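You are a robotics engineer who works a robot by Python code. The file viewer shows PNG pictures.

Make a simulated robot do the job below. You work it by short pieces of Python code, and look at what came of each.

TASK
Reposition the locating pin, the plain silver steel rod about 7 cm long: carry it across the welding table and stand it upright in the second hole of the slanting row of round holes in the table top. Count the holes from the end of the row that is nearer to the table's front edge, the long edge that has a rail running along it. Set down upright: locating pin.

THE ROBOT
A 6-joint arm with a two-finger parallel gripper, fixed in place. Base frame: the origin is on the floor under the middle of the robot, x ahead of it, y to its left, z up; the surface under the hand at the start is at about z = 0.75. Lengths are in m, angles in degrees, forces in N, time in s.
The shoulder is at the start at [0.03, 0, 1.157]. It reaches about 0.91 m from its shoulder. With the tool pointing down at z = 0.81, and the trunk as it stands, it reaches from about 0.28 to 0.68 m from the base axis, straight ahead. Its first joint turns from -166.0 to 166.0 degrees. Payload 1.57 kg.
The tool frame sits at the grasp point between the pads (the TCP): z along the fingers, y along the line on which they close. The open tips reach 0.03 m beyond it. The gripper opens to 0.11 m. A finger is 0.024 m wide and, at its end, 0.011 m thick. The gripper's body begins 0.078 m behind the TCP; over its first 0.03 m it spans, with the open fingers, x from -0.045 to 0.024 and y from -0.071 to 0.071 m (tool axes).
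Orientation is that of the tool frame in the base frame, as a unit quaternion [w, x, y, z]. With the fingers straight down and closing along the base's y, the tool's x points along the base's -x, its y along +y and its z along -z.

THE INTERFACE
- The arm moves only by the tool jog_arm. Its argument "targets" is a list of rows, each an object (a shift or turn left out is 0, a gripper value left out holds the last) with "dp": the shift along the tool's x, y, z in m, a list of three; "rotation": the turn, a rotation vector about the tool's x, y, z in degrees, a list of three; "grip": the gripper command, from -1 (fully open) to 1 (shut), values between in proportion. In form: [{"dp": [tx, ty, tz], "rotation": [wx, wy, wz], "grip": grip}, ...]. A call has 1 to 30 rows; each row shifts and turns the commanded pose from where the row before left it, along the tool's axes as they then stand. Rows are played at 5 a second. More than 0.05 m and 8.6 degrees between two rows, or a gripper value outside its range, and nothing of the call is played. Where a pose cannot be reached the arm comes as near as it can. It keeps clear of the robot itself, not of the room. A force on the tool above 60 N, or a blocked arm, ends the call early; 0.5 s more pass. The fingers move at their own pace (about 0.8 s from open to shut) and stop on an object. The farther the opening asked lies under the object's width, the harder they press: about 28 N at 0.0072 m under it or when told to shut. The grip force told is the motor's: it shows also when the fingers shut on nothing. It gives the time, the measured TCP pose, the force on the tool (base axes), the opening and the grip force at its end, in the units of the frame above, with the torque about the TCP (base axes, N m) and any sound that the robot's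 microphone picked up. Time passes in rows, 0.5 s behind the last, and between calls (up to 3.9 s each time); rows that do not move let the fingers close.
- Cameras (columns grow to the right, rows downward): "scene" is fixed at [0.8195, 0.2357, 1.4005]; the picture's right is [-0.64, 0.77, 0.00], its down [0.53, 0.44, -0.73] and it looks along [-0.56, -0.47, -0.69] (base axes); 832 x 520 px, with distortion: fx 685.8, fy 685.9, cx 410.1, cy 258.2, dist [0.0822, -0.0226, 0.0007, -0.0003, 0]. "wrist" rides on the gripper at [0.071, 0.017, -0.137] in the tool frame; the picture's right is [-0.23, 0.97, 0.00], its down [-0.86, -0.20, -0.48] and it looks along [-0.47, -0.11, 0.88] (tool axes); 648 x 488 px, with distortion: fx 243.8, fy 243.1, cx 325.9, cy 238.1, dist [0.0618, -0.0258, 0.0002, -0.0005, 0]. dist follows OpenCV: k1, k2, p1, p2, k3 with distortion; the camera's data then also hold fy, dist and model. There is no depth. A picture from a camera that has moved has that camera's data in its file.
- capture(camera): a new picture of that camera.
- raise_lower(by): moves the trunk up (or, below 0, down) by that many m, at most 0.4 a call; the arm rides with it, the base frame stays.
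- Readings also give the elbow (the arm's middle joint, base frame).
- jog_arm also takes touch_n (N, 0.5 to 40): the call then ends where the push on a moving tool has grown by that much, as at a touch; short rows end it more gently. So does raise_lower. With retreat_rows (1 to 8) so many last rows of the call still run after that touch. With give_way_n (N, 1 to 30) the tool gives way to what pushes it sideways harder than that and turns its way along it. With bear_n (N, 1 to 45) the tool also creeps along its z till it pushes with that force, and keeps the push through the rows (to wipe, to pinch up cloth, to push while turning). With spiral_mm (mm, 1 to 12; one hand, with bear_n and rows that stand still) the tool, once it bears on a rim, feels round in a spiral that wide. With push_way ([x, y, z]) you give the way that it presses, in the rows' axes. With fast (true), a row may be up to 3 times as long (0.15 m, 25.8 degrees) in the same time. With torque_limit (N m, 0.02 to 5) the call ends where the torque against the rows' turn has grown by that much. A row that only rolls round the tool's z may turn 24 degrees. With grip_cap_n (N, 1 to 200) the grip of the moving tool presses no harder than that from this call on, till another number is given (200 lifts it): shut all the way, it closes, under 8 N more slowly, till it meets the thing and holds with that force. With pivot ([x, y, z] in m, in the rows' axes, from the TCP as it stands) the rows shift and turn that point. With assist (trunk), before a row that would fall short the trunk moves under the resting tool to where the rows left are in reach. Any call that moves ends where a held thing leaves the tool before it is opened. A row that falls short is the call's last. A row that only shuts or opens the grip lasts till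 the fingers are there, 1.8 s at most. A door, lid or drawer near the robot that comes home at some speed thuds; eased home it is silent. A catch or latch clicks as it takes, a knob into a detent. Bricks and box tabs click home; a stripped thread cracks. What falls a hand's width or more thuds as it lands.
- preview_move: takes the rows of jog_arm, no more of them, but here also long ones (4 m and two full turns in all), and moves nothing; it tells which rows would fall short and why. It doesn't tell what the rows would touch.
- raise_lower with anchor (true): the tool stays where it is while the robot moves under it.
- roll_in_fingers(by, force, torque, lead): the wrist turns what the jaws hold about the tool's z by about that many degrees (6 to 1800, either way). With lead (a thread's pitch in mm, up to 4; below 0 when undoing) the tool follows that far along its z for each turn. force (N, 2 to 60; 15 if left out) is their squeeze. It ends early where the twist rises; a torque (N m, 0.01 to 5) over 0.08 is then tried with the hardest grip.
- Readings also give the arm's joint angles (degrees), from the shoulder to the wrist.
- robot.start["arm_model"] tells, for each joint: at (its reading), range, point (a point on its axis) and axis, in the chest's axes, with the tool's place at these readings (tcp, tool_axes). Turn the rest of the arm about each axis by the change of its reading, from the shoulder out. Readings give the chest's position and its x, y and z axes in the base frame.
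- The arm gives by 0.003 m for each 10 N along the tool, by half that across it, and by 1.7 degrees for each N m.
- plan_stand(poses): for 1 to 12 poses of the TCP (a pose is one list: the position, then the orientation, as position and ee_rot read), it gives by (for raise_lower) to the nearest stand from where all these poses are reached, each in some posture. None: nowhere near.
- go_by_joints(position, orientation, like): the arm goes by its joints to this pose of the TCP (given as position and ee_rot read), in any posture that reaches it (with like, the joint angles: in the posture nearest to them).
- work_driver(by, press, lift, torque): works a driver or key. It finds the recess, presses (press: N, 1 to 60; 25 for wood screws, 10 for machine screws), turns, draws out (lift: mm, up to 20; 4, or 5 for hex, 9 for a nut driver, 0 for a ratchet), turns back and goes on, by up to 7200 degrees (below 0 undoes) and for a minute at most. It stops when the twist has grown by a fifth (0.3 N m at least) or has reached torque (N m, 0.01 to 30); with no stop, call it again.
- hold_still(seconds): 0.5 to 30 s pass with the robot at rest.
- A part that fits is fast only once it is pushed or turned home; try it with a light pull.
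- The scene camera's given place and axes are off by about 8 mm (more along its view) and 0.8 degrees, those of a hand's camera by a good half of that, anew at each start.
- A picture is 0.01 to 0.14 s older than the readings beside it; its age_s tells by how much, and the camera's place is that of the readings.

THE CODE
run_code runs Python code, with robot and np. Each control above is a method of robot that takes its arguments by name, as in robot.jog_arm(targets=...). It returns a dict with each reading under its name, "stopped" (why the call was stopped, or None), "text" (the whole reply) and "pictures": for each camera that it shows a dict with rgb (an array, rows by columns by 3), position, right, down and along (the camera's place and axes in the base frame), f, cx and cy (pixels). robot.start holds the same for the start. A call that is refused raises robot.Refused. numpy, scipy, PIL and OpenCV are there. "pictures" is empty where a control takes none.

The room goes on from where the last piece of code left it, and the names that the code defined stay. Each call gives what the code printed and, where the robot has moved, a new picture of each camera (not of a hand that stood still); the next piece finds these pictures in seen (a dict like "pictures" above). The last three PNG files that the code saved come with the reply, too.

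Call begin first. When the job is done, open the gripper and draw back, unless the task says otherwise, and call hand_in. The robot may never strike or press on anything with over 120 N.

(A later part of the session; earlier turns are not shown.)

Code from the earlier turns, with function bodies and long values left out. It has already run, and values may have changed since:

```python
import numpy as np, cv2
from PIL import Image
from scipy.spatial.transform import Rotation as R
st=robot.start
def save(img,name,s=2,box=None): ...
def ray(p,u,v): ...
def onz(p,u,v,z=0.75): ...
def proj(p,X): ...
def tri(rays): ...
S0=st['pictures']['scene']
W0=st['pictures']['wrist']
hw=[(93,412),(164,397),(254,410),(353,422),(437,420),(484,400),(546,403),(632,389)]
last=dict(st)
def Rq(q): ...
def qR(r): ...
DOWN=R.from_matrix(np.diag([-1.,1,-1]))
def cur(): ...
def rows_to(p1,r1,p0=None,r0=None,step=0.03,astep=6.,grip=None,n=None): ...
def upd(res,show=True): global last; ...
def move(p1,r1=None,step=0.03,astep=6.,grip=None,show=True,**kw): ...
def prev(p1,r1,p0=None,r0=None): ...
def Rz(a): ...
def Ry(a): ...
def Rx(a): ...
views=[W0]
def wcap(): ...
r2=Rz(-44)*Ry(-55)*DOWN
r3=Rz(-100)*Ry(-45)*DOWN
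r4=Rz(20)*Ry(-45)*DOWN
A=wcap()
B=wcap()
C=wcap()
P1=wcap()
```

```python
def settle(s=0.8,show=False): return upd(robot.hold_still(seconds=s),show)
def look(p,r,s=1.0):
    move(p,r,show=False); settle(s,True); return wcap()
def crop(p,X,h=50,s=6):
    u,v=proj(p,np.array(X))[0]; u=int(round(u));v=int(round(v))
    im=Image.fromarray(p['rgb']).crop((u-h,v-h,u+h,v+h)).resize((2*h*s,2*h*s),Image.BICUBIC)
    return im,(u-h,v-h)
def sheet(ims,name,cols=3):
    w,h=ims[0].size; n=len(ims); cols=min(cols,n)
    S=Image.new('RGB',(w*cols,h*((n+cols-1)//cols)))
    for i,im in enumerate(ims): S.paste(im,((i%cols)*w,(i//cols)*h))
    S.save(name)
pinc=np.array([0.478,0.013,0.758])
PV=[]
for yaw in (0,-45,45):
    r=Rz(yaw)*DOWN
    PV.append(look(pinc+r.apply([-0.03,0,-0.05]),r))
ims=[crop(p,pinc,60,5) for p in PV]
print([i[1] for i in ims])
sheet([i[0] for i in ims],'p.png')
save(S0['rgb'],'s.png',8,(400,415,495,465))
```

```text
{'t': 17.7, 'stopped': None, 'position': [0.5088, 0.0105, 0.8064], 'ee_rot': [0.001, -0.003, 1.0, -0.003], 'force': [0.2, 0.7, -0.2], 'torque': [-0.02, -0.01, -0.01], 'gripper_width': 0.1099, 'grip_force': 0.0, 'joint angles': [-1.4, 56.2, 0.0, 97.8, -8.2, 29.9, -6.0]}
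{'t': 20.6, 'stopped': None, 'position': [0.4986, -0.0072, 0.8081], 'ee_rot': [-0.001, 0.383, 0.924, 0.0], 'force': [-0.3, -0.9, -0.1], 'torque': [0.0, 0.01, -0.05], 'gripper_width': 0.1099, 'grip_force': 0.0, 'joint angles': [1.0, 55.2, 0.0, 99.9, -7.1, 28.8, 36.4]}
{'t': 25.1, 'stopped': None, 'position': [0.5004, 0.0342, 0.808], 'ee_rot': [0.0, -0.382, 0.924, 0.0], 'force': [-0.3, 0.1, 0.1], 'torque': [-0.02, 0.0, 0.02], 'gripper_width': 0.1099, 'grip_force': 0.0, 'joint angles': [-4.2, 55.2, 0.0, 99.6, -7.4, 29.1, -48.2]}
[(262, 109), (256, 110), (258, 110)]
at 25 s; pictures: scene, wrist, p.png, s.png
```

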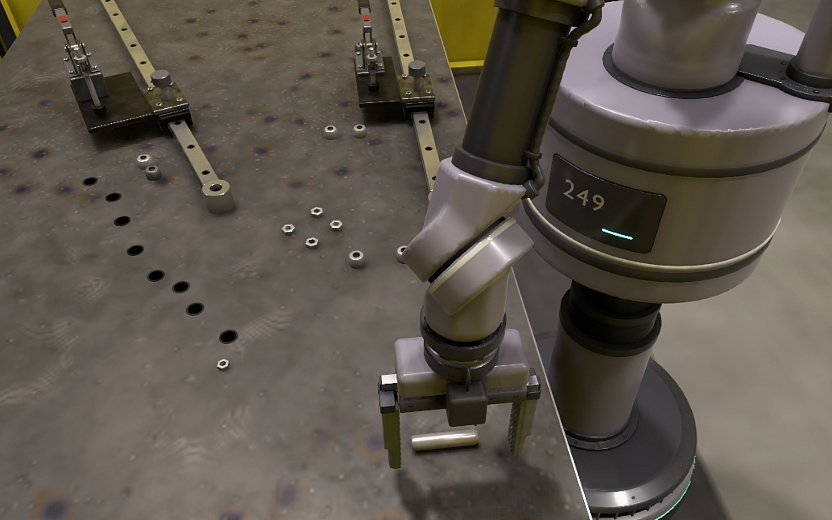

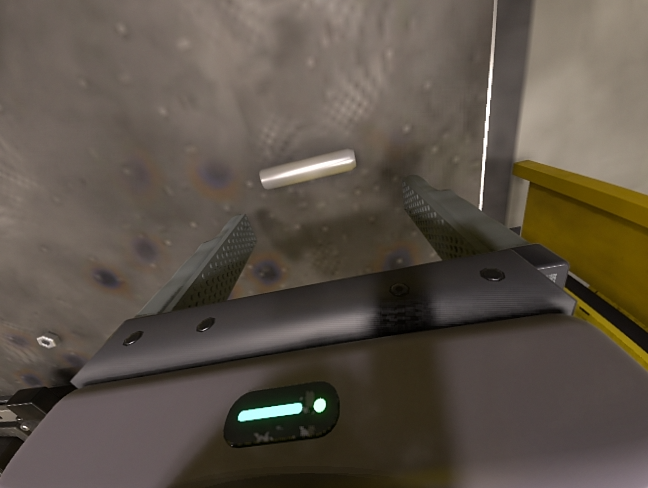

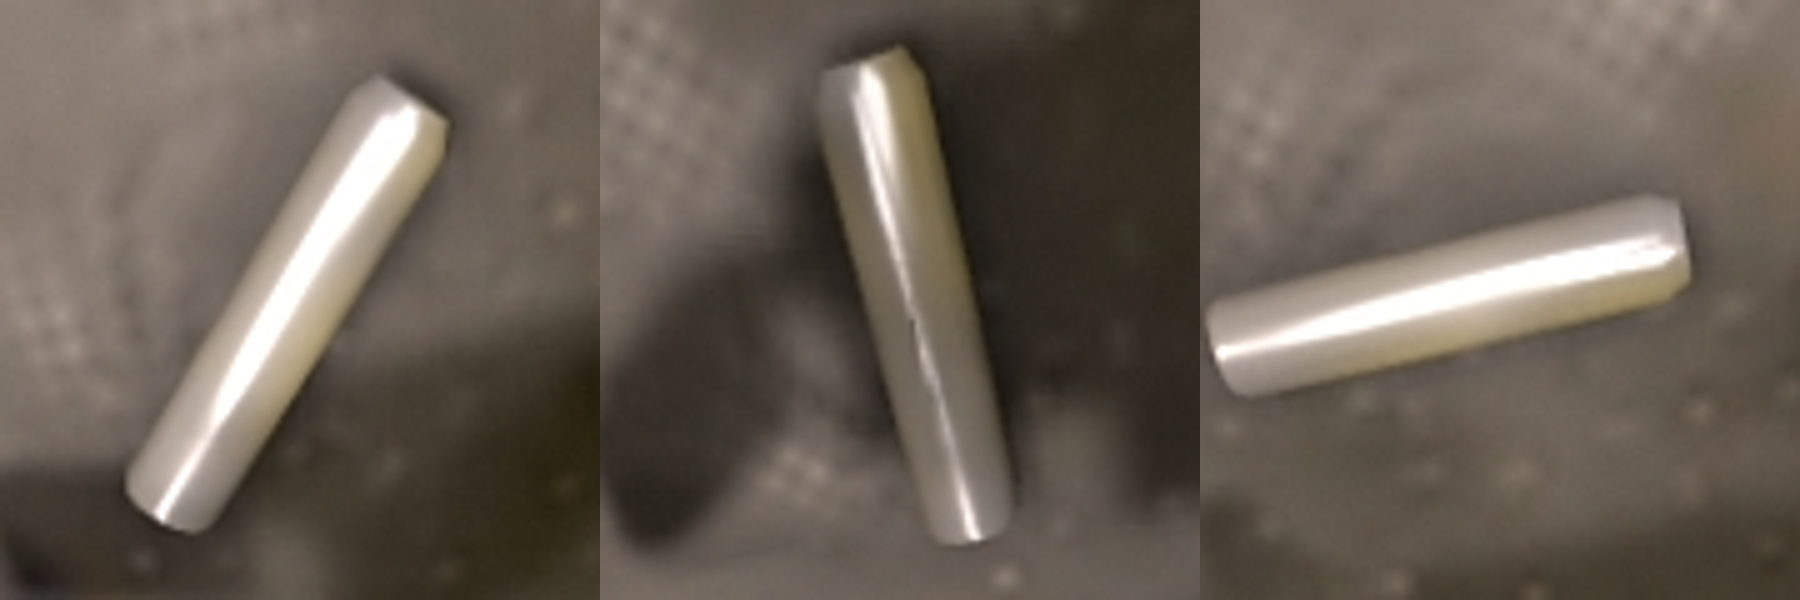

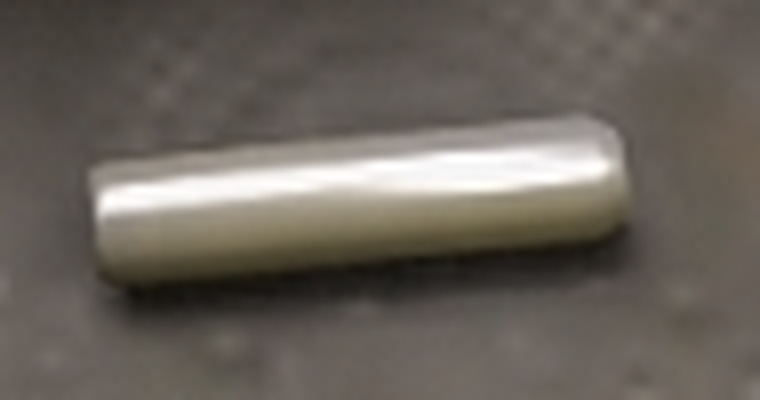

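```python
move(cur()[0]+[0,0,0.09],show=False)
h2=np.array([0.520,-0.356,0.75])
HV=[]
move([0.52,-0.33,0.90],DOWN,show=False)
for yaw,h,off in ((0,0.07,-0.03),(45,0.07,-0.03),(90,0.07,-0.03),(0,0.16,-0.02),(-45,0.07,-0.03),(-90,0.07,-0.03),(-135,0.07,-0.03)):
    r=Rz(yaw)*DOWN
    p=h2+r.apply([off,0,-h])
    t=prev(p,r)
    if 'every row is in reach' not in t: print(yaw,t); continue
    HV.append(look(p,r))
sheet([Image.fromarray(p['rgb']) for p in HV],'h.png',3)
```

```text
{'t': 31.1, 'stopped': None, 'position': [0.5487, -0.3552, 0.8181], 'ee_rot': [-0.001, 0.002, 1.0, 0.001], 'force': [-0.9, 0.0, -0.1], 'torque': [-0.04, -0.01, 0.04], 'gripper_width': 0.1099, 'grip_force': 0.0, 'joint angles': [34.5, 76.6, 0.0, 45.7, -18.5, 67.9, -53.0]}
{'t': 34.0, 'stopped': None, 'position': [0.5402, -0.3334, 0.8203], 'ee_rot': [0.0, -0.383, 0.924, 0.0], 'force': [-0.4, 1.3, 0.3], 'torque': [0.05, -0.01, 0.02], 'gripper_width': 0.1099, 'grip_force': 0.0, 'joint angles': [33.2, 71.7, 0.0, 56.1, -16.3, 61.0, -94.7]}
{'t': 37.0, 'stopped': None, 'position': [0.5213, -0.3283, 0.8221], 'ee_rot': [0.0, -0.706, 0.708, -0.001], 'force': [-0.6, 1.1, 0.1], 'torque': [0.0, -0.02, 0.06], 'gripper_width': 0.1099, 'grip_force': 0.0, 'joint angles': [33.6, 67.9, 0.0, 64.7, -14.7, 55.2, -138.1]}
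{'t': 41.4, 'stopped': None, 'position': [0.5415, -0.3549, 0.9109], 'ee_rot': [0.001, -0.002, 1.0, -0.003], 'force': [-0.5, -0.4, -0.2], 'torque': [0.02, 0.0, -0.01], 'gripper_width': 0.1099, 'grip_force': 0.1, 'joint angles': [34.7, 64.3, 0.0, 54.2, -20.3, 72.1, -54.8]}
{'t': 44.5, 'stopped': None, 'position': [0.5411, -0.3769, 0.8197], 'ee_rot': [-0.001, 0.382, 0.924, 0.003], 'force': [0.7, 0.4, -0.1], 'torque': [0.02, 0.0, 0.0], 'gripper_width': 0.1099, 'grip_force': 0.1, 'joint angles': [36.5, 78.2, 0.0, 42.2, -19.0, 70.3, -11.1]}
{'t': 47.4, 'stopped': None, 'position': [0.5183, -0.3856, 0.8198], 'ee_rot': [0.001, 0.708, 0.706, 0.0], 'force': [0.0, 0.3, -0.1], 'torque': [0.0, 0.02, 0.04], 'gripper_width': 0.1099, 'grip_force': 0.0, 'joint angles': [38.3, 74.7, 0.0, 49.9, -17.7, 65.0, 34.3]}
{'t': 50.4, 'stopped': None, 'position': [0.4987, -0.3761, 0.8191], 'ee_rot': [-0.001, 0.923, 0.385, 0.0], 'force': [-0.5, -0.3, 0.1], 'torque': [-0.02, -0.02, 0.0], 'gripper_width': 0.1099, 'grip_force': 0.0, 'joint angles': [38.8, 70.3, 0.0, 59.8, -15.5, 58.5, 80.2]}
at 50 s; pictures: scene, wrist, h.png
```

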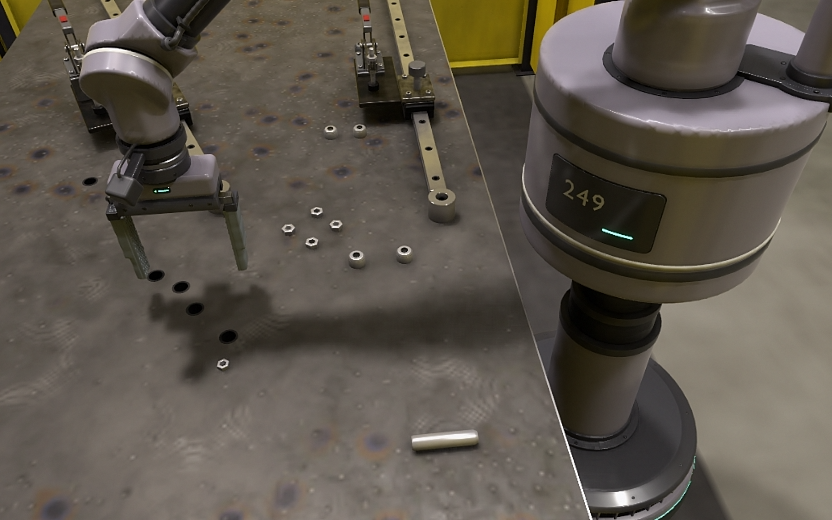

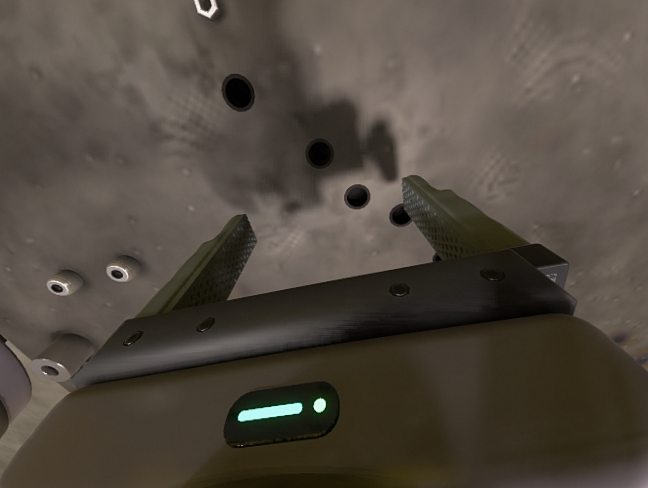

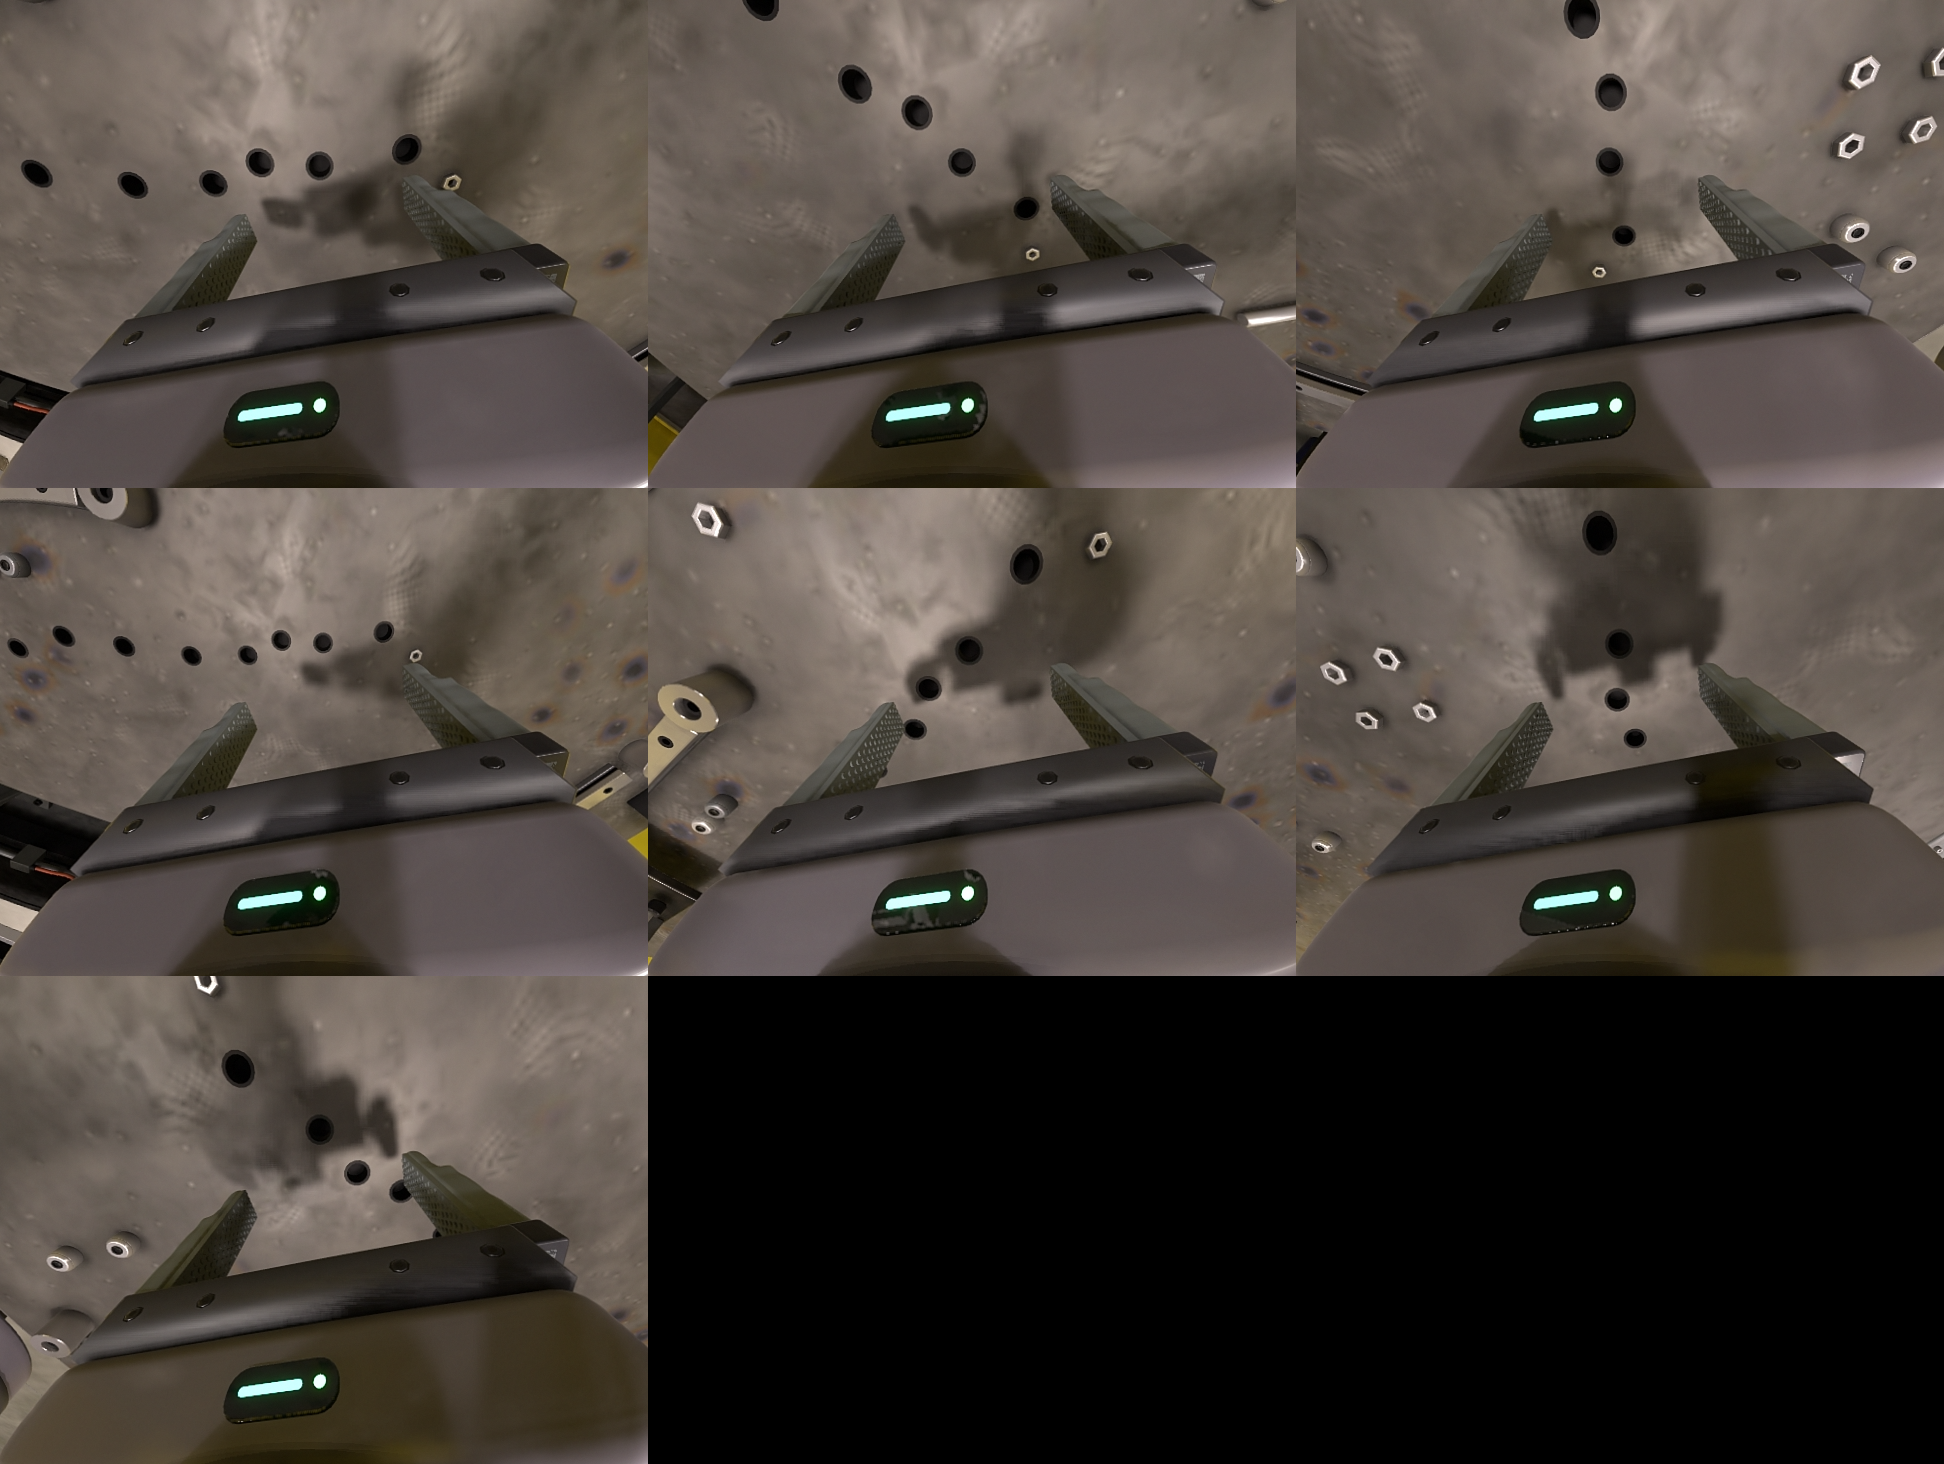

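```python
from scipy.optimize import least_squares
from scipy.ndimage import map_coordinates
H0=np.array([onz(W0,*(np.array(b)/2-.25)) for b in hw])[::-1]   # index 0 = nearest front
ims=[]
for p in HV[:6]:
    q=dict(p); q['rgb']=(255*(p['rgb']/255.)**0.55).astype(np.uint8)
    ims.append(crop(q,H0[1],25,10)[0])
sheet(ims,'h.png',3)
def rim(p,c,r0=0.012,span=0.005,n=48):
    g=cv2.cvtColor(p['rgb'],cv2.COLOR_RGB2GRAY).astype(float)
    pts=[]
    rr=np.linspace(r0-span,r0+span,61)
    for a in np.linspace(0,2*np.pi,n,endpoint=False):
        X=c+np.outer(rr,[np.cos(a),np.sin(a),0]); uv=proj(p,X)
        if uv.min()<2 or uv[:,0].max()>g.shape[1]-3 or uv[:,1].max()>g.shape[0]-3: continue
        val=map_coordinates(g,[uv[:,1],uv[:,0]],order=3)
        out=np.median(val[-8:])
        d=np.gradient(val)
        # outermost strong rise
        cand=[i for i in range(2,59) if d[i]>=d[i-1] and d[i]>d[i+1] and d[i]>0.45*d.max()]
        if not cand: continue
        i=cand[-1]; off=0.5*(d[i-1]-d[i+1])/(d[i-1]-2*d[i]+d[i+1])
        pts.append(uv[i]+off*(uv[i+1]-uv[i-1])/2)
    return np.array(pts)
def blobs(p):
    g=cv2.cvtColor(p['rgb'],cv2.COLOR_RGB2GRAY)
    return g
approx={0:{0:(406,149),1:(319,165),2:(260,162),3:(213,183),4:(133,185),5:(37,173)},
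1:{0:(378,208),1:(313,162),2:(269,112),3:(207,84)},
2:{0:(328,235),1:(313,161),2:(315,92)},
3:{0:(384,144),1:(323,154),2:(281,152),3:(248,167),4:(191,167),5:(124,158),6:(64,148),7:(18,160)},
4:{0:(378,77),1:(320,162),2:(281,200),3:(267,241)},
5:{0:(304,45),1:(323,156),2:(321,211),3:(339,250)},
6:{0:(238,92),1:(319,153),2:(357,196)}}
obs=[]
for vi,dct in approx.items():
    p=HV[vi]
    for hi,uv in dct.items():
        c=onz(p,*uv)
        pts=rim(p,c)
        X=np.array([onz(p,*q) for q in pts])
        f=least_squares(lambda x:np.hypot(X[:,0]-x[0],X[:,1]-x[1])-x[2],[c[0],c[1],0.012],loss='soft_l1',f_scale=0.0002)
        ok=np.abs(f.fun)<0.0006
        print(vi,hi,f.x,ok.sum(),round(f.fun[ok].std()*1000,2))
        obs.append((vi,hi,pts[ok]))
```

```text
0 0 [ 0.5237 -0.2857  0.0116] 48 0.09
0 1 [ 0.5196 -0.3564  0.0116] 48 0.08
0 2 [ 0.506  -0.4033  0.0115] 48 0.1
0 3 [ 0.5134 -0.4478  0.0115] 48 0.12
0 4 [ 0.5    -0.5131  0.0116] 48 0.13
0 5 [ 0.4736 -0.5825  0.0116] 48 0.15
1 0 [ 0.5242 -0.2911  0.0115] 48 0.11
1 1 [ 0.5203 -0.3616  0.0115] 48 0.1
1 2 [ 0.507  -0.4085  0.0115] 48 0.1
1 3 [ 0.5145 -0.4529  0.0115] 48 0.1
2 0 [ 0.5296 -0.2912  0.0115] 48 0.09
2 1 [ 0.5256 -0.3616  0.0115] 48 0.1
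2 2 [ 0.5122 -0.4083  0.0115] 48 0.09
3 0 [ 0.5227 -0.2861  0.0115] 48 0.11
3 1 [ 0.5186 -0.356   0.0115] 48 0.13
3 2 [ 0.5053 -0.4024  0.0114] 48 0.12
3 3 [ 0.5126 -0.4466  0.0113] 48 0.15
3 4 [ 0.4994 -0.5111  0.0114] 48 0.13
3 5 [ 0.4733 -0.58    0.0115] 48 0.16
3 6 [ 0.449  -0.6388  0.0114] 48 0.15
3 7 [ 0.4477 -0.7009  0.0115] 48 0.2
4 0 [ 0.5263 -0.2834  0.0115] 48 0.09
4 1 [ 0.5223 -0.3537  0.0115] 48 0.1
4 2 [ 0.5089 -0.4003  0.0115] 48 0.14
4 3 [ 0.5163 -0.4447  0.0116] 41 0.1
5 0 [ 0.5295 -0.2808  0.0115] 48 0.08
5 1 [ 0.5255 -0.3512  0.0115] 48 0.1
5 2 [ 0.5122 -0.3978  0.0115] 48 0.09
5 3 [ 0.5196 -0.4421  0.0114] 48 0.12
6 0 [ 0.5332 -0.2825  0.0115] 48 0.09
6 1 [ 0.5293 -0.3528  0.0115] 48 0.1
6 2 [ 0.5161 -0.3993  0.0115] 48 0.1
at 50 s; pictures: h.png
```

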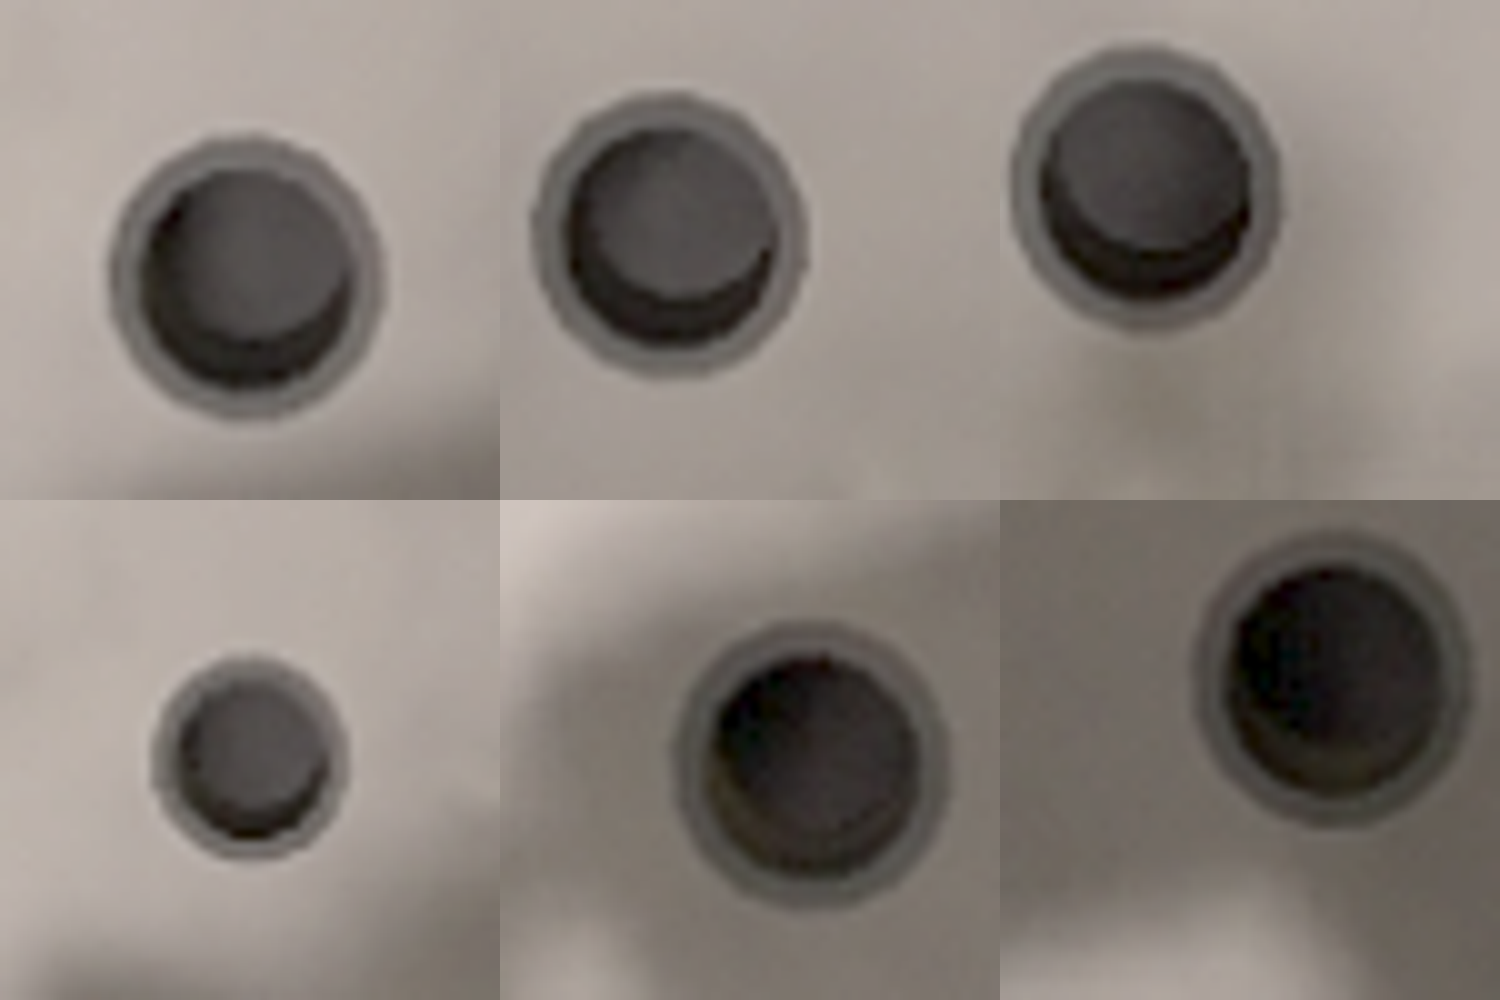

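```python
move(cur()[0]+[0,0,0.06],show=False)
r=Rz(-35)*DOWN
move([0.52,-0.35,0.90],r,show=False)
h2=np.array([0.5245,-0.3565,0.75])
for yaw,tilt in ((-35,-45),(0,-40),(-70,-40),(-35,20)):
    r=Rz(yaw)*Ry(tilt)*DOWN
    p=h2+r.apply([0.0,0,0])+[0,0,0.10]
    if tilt>0: p=p+[-0.03,0.02,0]
    t=prev(p,r)
    if 'every row is in reach' not in t: print(yaw,t); continue
    HV.append(look(p,r))
sheet([Image.fromarray(p['rgb']) for p in HV[7:]],'h.png',2)
```

```text
-35 would fall short: row 5 (row 5: the arm can't take that pose from this posture; short by 0.009 m and 8.0 degrees; another posture of the arm reaches the last pose; with assist the robot looks for a place from which the rows are in reach)
{'t': 58.3, 'stopped': None, 'position': [0.5241, -0.3579, 0.8479], 'ee_rot': [0.341, -0.001, 0.94, -0.001], 'force': [0.3, -0.3, 0.2], 'torque': [0.01, -0.02, 0.02], 'gripper_width': 0.1099, 'grip_force': 0.1, 'joint angles': [46.5, 59.5, 0.0, 93.3, 87.1, 32.3, -143.4]}
-70 would fall short: row 5, 6, 7, 8, 9 (row 5: joint 6 at its end (1 is at the shoulder); short by 0.003 m and 8.0 degrees; another posture of the arm reaches the last pose; with assist the robot looks for a place from which the rows are in reach)
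{'t': 62.2, 'stopped': None, 'position': [0.4941, -0.3358, 0.8483], 'ee_rot': [-0.165, 0.296, 0.939, 0.054], 'force': [0.5, -0.2, -0.4], 'torque': [0.03, 0.01, 0.0], 'gripper_width': 0.1099, 'grip_force': 0.2, 'joint angles': [35.8, 85.4, 0.0, 23.7, -36.0, 110.7, -36.7]}
at 62 s; pictures: scene, wrist, h.png
```

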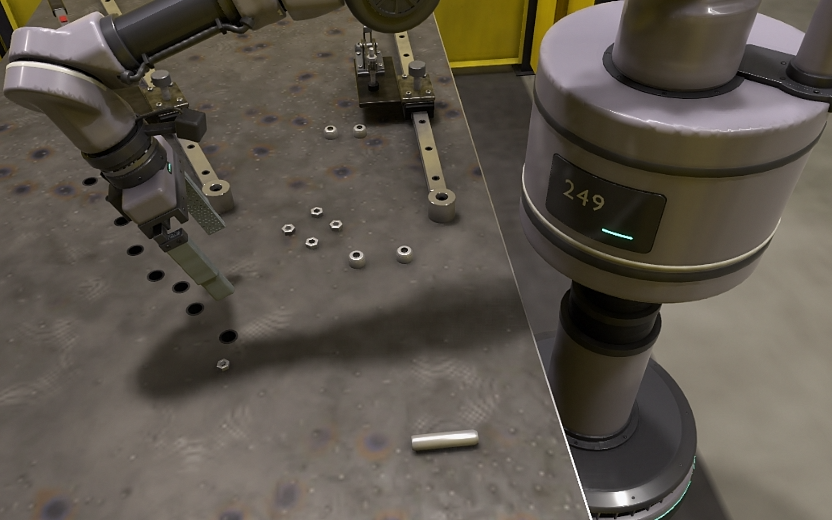

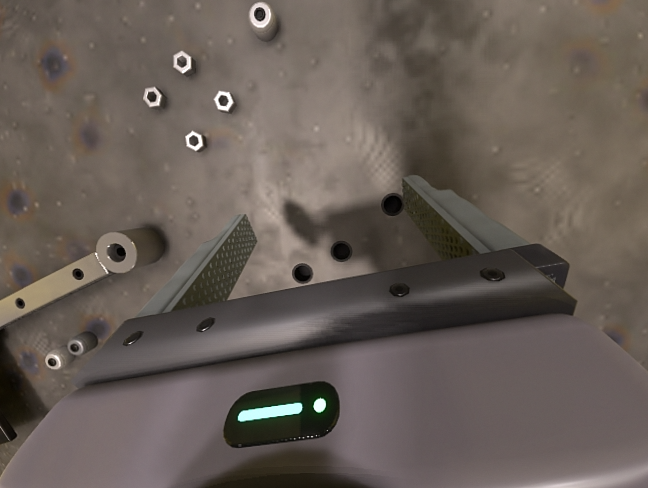

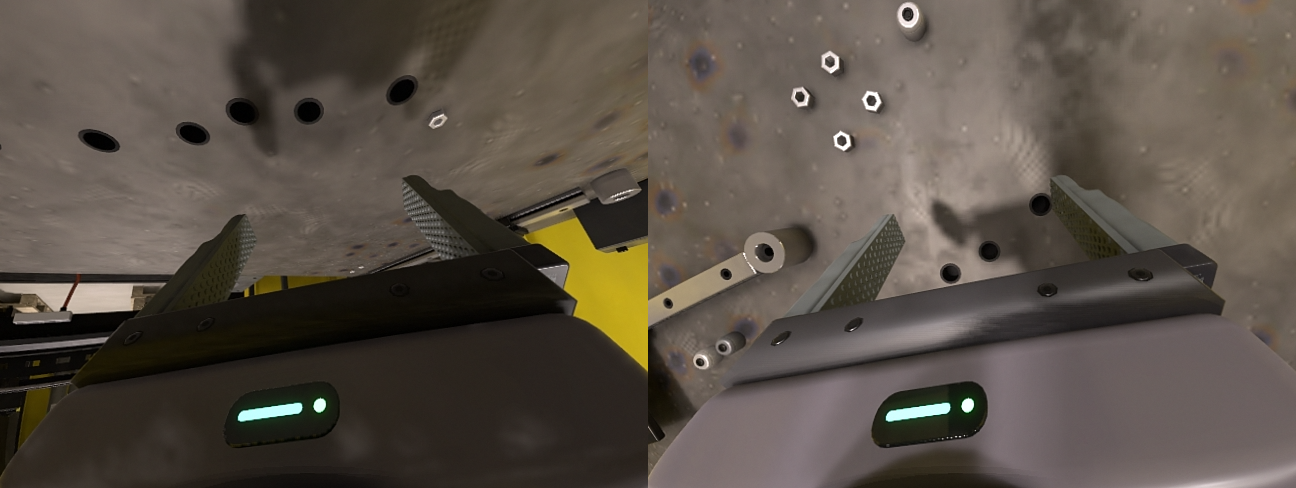

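```python
approx2={7:{0:(402,90),1:(309,111),2:(242,112),3:(193,133),4:(99,140)},8:{1:(341,251),2:(302,272)}}
for vi,dct in approx2.items():
    p=HV[vi]
    for hi,uv in dct.items():
        c=onz(p,*uv); pts=rim(p,c)
        X=np.array([onz(p,*q) for q in pts])
        f=least_squares(lambda x:np.hypot(X[:,0]-x[0],X[:,1]-x[1])-x[2],[c[0],c[1],0.012],loss='soft_l1',f_scale=0.0002)
        ok=np.abs(f.fun)<0.0006
        print(vi,hi,f.x,ok.sum(),round(f.fun[ok].std()*1000,2))
        obs.append((vi,hi,pts[ok]))
def Rc(p): return np.stack([p['right'],p['down'],p['along']],1)
def und(p,uv):
    K=np.array([[p['f'],0,p['cx']],[0,p['fy'],p['cy']],[0,0,1]])
    xy=cv2.undistortPointsIter(np.array(uv,float).reshape(-1,1,2),K,np.array(p['dist']),None,None,(3,100,1e-10))[:,0]
    return np.c_[xy,np.ones(len(xy))]
def corr(p,c,e=None):
    q=dict(p);M=Rc(p); pos=np.array(p['position'])+M@c[:3]; M=M@R.from_rotvec(c[3:6]).as_matrix()
    if e is not None: pos=pos+e[:3]; M=R.from_rotvec(e[3:]).as_matrix()@M
    q['position']=pos;q['right'],q['down'],q['along']=M.T
    return q
U=[(vi,hi,und(HV[vi],pts)) for vi,hi,pts in obs]
nv=len(HV)
def resid(x):
    c=x[:6];z=x[6];rad=x[7];Hh=x[8:24].reshape(8,2);E=x[24:].reshape(nv,6)
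    out=[];cams=[corr(HV[i],c,E[i]) for i in range(nv)]
    for vi,hi,u in U:
        q=cams[vi];d=u@Rc(q).T;X=q['position']+d*((z-q['position'][2])/d[:,2])[:,None]
        out.append((np.hypot(*(X[:,:2]-Hh[hi]).T)-rad)/0.0003)
    out+= [c[:3]/0.004,c[3:]/0.008,(E[:,:3]/0.0004).ravel(),(E[:,3:]/0.001).ravel()]
    return np.concatenate(out)
x0=np.r_[np.zeros(6),0.75,0.0115,(H0[:,:2]+[0.004,0]).ravel(),np.zeros(6*nv)]
f=least_squares(resid,x0,x_scale=0.001)
cov=np.linalg.inv(f.jac.T@f.jac);sd=np.sqrt(np.diag(cov))
CAL=f.x[:6];print('cal',CAL[:3]*1000,np.degrees(CAL[3:]),sd[:3]*1000);print('z',f.x[6],sd[6],'rad',f.x[7])
HH=f.x[8:24].reshape(8,2);print(HH,sd[10:12]);E=f.x[24:].reshape(nv,6);print(E[:,:3]*1000,np.degrees(E[:,3:]))
print(np.std(f.fun[:-6-6*nv]))
```

```text
7 0 [ 0.5194 -0.2877  0.0112] 48 0.12
7 1 [ 0.516  -0.3556  0.0112] 48 0.11
7 2 [ 0.5031 -0.4008  0.0111] 48 0.14
7 3 [ 0.5103 -0.4437  0.0112] 48 0.13
7 4 [ 0.4979 -0.507   0.0112] 48 0.2
8 1 [ 0.5221 -0.3527  0.0115] 48 0.11
8 2 [ 0.5085 -0.3996  0.0115] 48 0.13
cal [1.1483 4.1822 6.1686] [ 0.0078 -0.2084  0.3869] [0.2889 0.4195 0.7401]
z 0.7504687243400411 0.0007487966502091598 rad 0.01129203828776899
[[ 0.5295 -0.2878]
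 [ 0.5251 -0.3568]
 [ 0.5116 -0.4024]
 [ 0.5185 -0.446 ]
 [ 0.5051 -0.5096]
 [ 0.4789 -0.5773]
 [ 0.4545 -0.6351]
 [ 0.4528 -0.6963]] [0.0002 0.0002]
[[ 0.0236 -0.0501 -1.0126]
 [ 0.4493  0.792  -0.6169]
 [-0.5972 -0.7098 -0.1442]
 [ 0.3367 -0.3303 -0.1723]
 [-0.8289  1.0864  0.1454]
 [ 0.0192  0.3371  0.128 ]
 [ 0.241   0.028   0.3955]
 [-0.0122 -0.4027  1.2002]
 [ 0.3685 -0.7506  0.0768]] [[-0.0103  0.0216  0.0891]
 [ 0.0682 -0.0303 -0.0808]
 [-0.0561  0.0448  0.0183]
 [ 0.0176 -0.0382  0.0536]
 [ 0.0744  0.0674  0.0158]
 [ 0.0032  0.0027 -0.0291]
 [-0.0192 -0.0074 -0.033 ]
 [-0.0102  0.0006 -0.0799]
 [-0.0646 -0.0352  0.0269]]
0.4315379918816844
at 62 s; pictures: none, as the robot has not moved
```

```python
def top(p,c,z,half=0.05,s=8000,ang=0):
    n=int(2*half*s); g=(np.arange(n)-n/2)/s
    ex=Rz(ang).apply([1,0,0]);ey=Rz(ang).apply([0,-1,0])
    X=np.array([c[0],c[1],z])+g[None,:,None]*ex+g[:,None,None]*ey
    uv=proj(p,X.reshape(-1,3)).reshape(n,n,2).astype(np.float32)
    return cv2.remap(p['rgb'],uv[...,0],uv[...,1],cv2.INTER_CUBIC)
PC=[corr(p,CAL) for p in PV]
ims=[]
for p in PC:
    im=top(p,[0.482,0.011],0.7585,0.045,7000,135).copy()
    for k in range(-4,5):
        cv2.line(im,(315+70*k,0),(315+70*k,20),(255,0,0),1);cv2.line(im,(0,315+70*k),(20,315+70*k),(255,0,0),1)
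    ims.append(Image.fromarray(im))
sheet(ims,'p.png')
e=[onz(PC[2],u,v,0.7505) for u,v in [(496.5,5),(489.5,105),(482.5,205)]]
print(e,np.degrees(np.arctan2(*(e[2]-e[0])[1::-1])))
AM=st['arm_model']
def fk(q,chest=None):
    if chest is None: chest=np.array(last['chest position'])
    T=np.eye(4);pts=[]
    for i in range(7):
        a=np.array(AM['axis'][i]);pt=np.array(AM['point'][i])
        pts.append(T[:3,:3]@pt+T[:3,3]+chest)
        if np.linalg.norm(a)<.5: continue
        Ri=R.from_rotvec(a/np.linalg.norm(a)*np.radians(q[i]-AM['at'][i])).as_matrix()
        Ti=np.eye(4);Ti[:3,:3]=Ri;Ti[:3,3]=pt-Ri@pt;T=T@Ti
    return T[:3,:3]@AM['tcp']+T[:3,3]+chest,R.from_matrix(T[:3,:3]@np.array(AM['tool_axes']).T),np.array(pts)
a=fk(last['joint angles']);print(a[0],qR(a[1]),last['position'],last['ee_rot'],last['chest position'])
```

```text
[array([0.3503, 0.058 , 0.7505]), array([0.3869, 0.0947, 0.7505]), array([0.4385, 0.1471, 0.7505])] 45.31761492162858
[ 0.4965 -0.3361  0.8507] [-0.16478393732207874, 0.29593892887239653, 0.939361561269775, 0.05353747834276991] [0.4941, -0.3358, 0.8483] [-0.165, 0.296, 0.939, 0.054] [0.0017, -0.0003, 1.1571]
at 62 s; pictures: p.png
```

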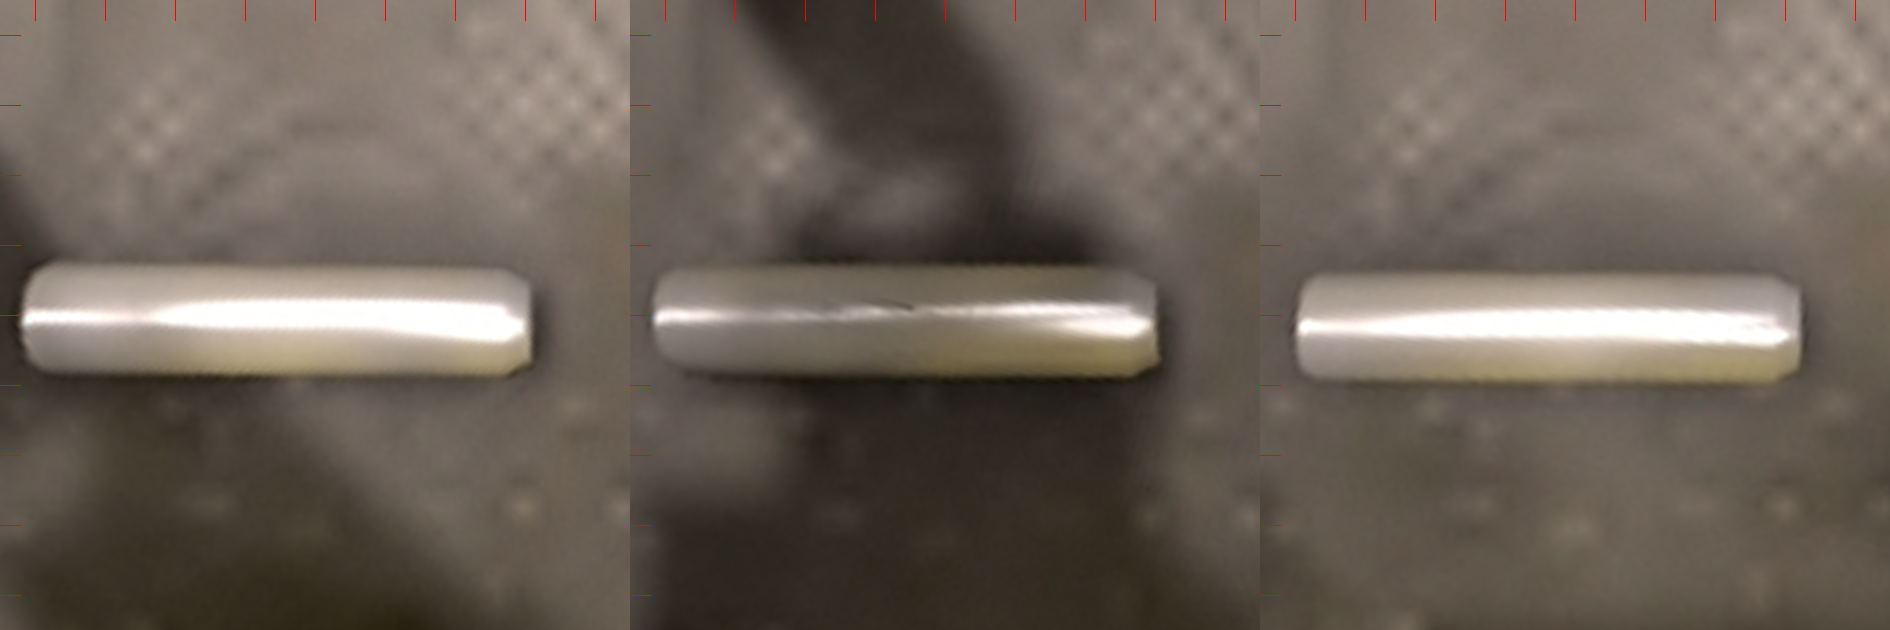

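```python
ax=Rz(135.1).apply([1,0,0]); lat=Rz(135.1).apply([0,1,0])
c0=np.array([0.482,0.011,0.7583])-0.0012*lat
endA=c0+0.0315*ax; endB=c0-0.0385*ax
print('taper',endA,'flat',endB)
n=Rz(-44.7).apply([1,0,0]);l=Rz(45.3).apply([1,0,0])
n0=e[1]@n
print('holes from front edge',(np.c_[HH,np.zeros(8)]@n-n0), np.c_[HH,np.zeros(8)]@l)
print('pin',endA@n-n0,endB@n-n0,endA@l)
JI=[0,1,3,4,5,6]
lo=np.array([AM['range'][i][0] for i in JI]);hi_=np.array([AM['range'][i][1] for i in JI])
def full(x): q=np.zeros(7);q[JI]=x;return q
def ik(p,r,q0,chest=None):
    def fun(x):
        a,b,_=fk(full(x),chest); return np.r_[(a-p),0.3*(b.inv()*r).as_rotvec()]
    f=least_squares(fun,np.clip(np.array(q0)[JI],lo+.01,hi_-.01),bounds=(lo,hi_),x_scale=50,max_nfev=60)
    return full(f.x),np.linalg.norm(f.fun),np.linalg.svd(f.jac*57.3)[1][-1]
def iks(p,r,chest=None):
    sols=[]
    j1=-np.degrees(np.arctan2(p[1],p[0]))
    for j4 in (-100,0,100):
      for j5 in (-70,70):
        for j6 in (-100,100):
            q,er,sv=ik(p,r,[j1,60,0,80,j4,j5,j6],chest)
            if er<1e-4 and not any(np.abs(q-s[0]).max()<1 for s in sols): sols.append((q,sv))
    return sols
def frame(z,x):
    z=np.array(z,float);z/=np.linalg.norm(z);x=np.array(x,float);x-=z*(x@z);x/=np.linalg.norm(x)
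    return R.from_matrix(np.stack([x,np.cross(z,x),z],1))
up=np.array([0,0,1.])
for th in (30,45):
  z=np.sin(np.radians(th))*ax-np.cos(np.radians(th))*up
  for sgn in (1,-1):
    r=frame(z,sgn*ax); p=endB+0.02*ax-0.022*z
    print('pick',th,sgn,[(np.round(q).tolist(),round(s,3)) for q,s in iks(p,r)])
for yaw in (-120,-90,-60,-35,0,30,60):
    r=Rz(yaw)*Ry(-45)*DOWN
    p=np.array([0.525,-0.357,0.80])-0.022*r.apply([0,0,1])
    print('ins',yaw,[(np.round(q).tolist(),round(s,3)) for q,s in iks(p,r)])
```

```text
taper [0.4605 0.0341 0.7583] flat [ 0.5101 -0.0153  0.7583]
holes from front edge [0.3704 0.4158 0.4383 0.4738 0.5091 0.538  0.5613 0.6032] [ 0.1679  0.1157  0.0738  0.0477 -0.0069 -0.0735 -0.1317 -0.1764]
pin 0.09494290425544524 0.1649424777914906 0.34816498917603467
pick 30 1 [([10.0, 75.0, 0.0, 67.0, -140.0, -77.0, -135.0], np.float64(0.075)), ([10.0, 75.0, 0.0, 67.0, -3.0, 77.0, 2.0], np.float64(0.077))]
pick 30 -1 [([10.0, 75.0, 0.0, 67.0, -140.0, -77.0, 45.0], np.float64(0.075))]
pick 45 1 [([13.0, 91.0, 0.0, 39.0, -122.0, -111.0, -119.0], np.float64(0.037)), ([13.0, 91.0, 0.0, 39.0, -14.0, 111.0, -11.0], np.float64(0.04))]
pick 45 -1 [([13.0, 91.0, 0.0, 39.0, -122.0, -111.0, 61.0], np.float64(0.037)), ([13.0, 91.0, 0.0, 39.0, -14.0, 111.0, 169.0], np.float64(0.04))]
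ins -120 [([18.0, 85.0, 0.0, 43.0, -71.0, 85.0, 101.0], np.float64(0.046)), ([18.0, 85.0, 0.0, 43.0, 158.0, -85.0, -30.0], np.float64(0.049))]
ins -90 [([19.0, 69.0, 0.0, 81.0, -91.0, 50.0, 124.0], np.float64(0.073)), ([19.0, 69.0, 0.0, 81.0, 116.0, -50.0, -30.0], np.float64(0.073))]
ins -60 [([26.0, 63.0, 0.0, 101.0, -143.0, 38.0, 154.0], np.float64(0.066)), ([26.0, 63.0, 0.0, 101.0, 57.0, -38.0, -7.0], np.float64(0.066))]
ins -35 [([36.0, 61.0, 0.0, 106.0, 8.0, -38.0, 10.0], np.float64(0.087))]
ins 0 [([49.0, 65.0, 0.0, 95.0, -61.0, -40.0, 38.0], np.float64(0.063)), ([49.0, 65.0, 0.0, 95.0, 99.0, 40.0, -163.0], np.float64(0.063))]
ins 30 [([54.0, 74.0, 0.0, 69.0, -101.0, -61.0, 65.0], np.float64(0.075)), ([54.0, 74.0, 0.0, 69.0, 46.0, 61.0, -147.0], np.float64(0.077))]
ins 60 []
at 62 s; pictures: none, as the robot has not moved
```

```python
move([0.50,-0.25,0.90],Rz(0)*DOWN,show=False)
r=Rz(45)*DOWN
EV=[]
base=np.array([0.483,0.009,0.80])+r.apply([-0.05,0,0])
move(base-0.15*ax+[0,0,0.06],r,show=False)
EV.append(look(base-0.16*ax,r))
move(base-0.10*ax+[0,0,0.05],r,show=False)
move(base+0.10*ax+[0,0,0.05],r,show=False)
EV.append(look(base+0.13*ax+[0,0,0.01],r))
sheet([crop(corr(EV[0],CAL),endB+0.02*ax,45,10)[0],crop(corr(EV[1],CAL),endA-0.02*ax,45,10)[0]],'p.png')
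```

```text
{'t': 67.8, 'stopped': None, 'position': [0.6316, -0.0686, 0.7982], 'ee_rot': [0.001, -0.381, 0.924, 0.001], 'force': [0.0, 0.2, -0.4], 'torque': [-0.02, -0.02, -0.04], 'gripper_width': 0.1099, 'grip_force': 0.0, 'joint angles': [6.6, 73.7, 0.0, 56.5, -15.4, 58.3, -67.2]}
{'t': 72.4, 'stopped': None, 'position': [0.4253, 0.1367, 0.8112], 'ee_rot': [-0.003, -0.381, 0.924, 0.002], 'force': [-0.3, 0.4, 0.0], 'torque': [-0.01, 0.01, 0.03], 'gripper_width': 0.1099, 'grip_force': 0.2, 'joint angles': [-18.8, 50.8, 0.0, 111.4, -4.3, 21.0, -32.4]}
at 72 s; pictures: scene, wrist, p.png
```

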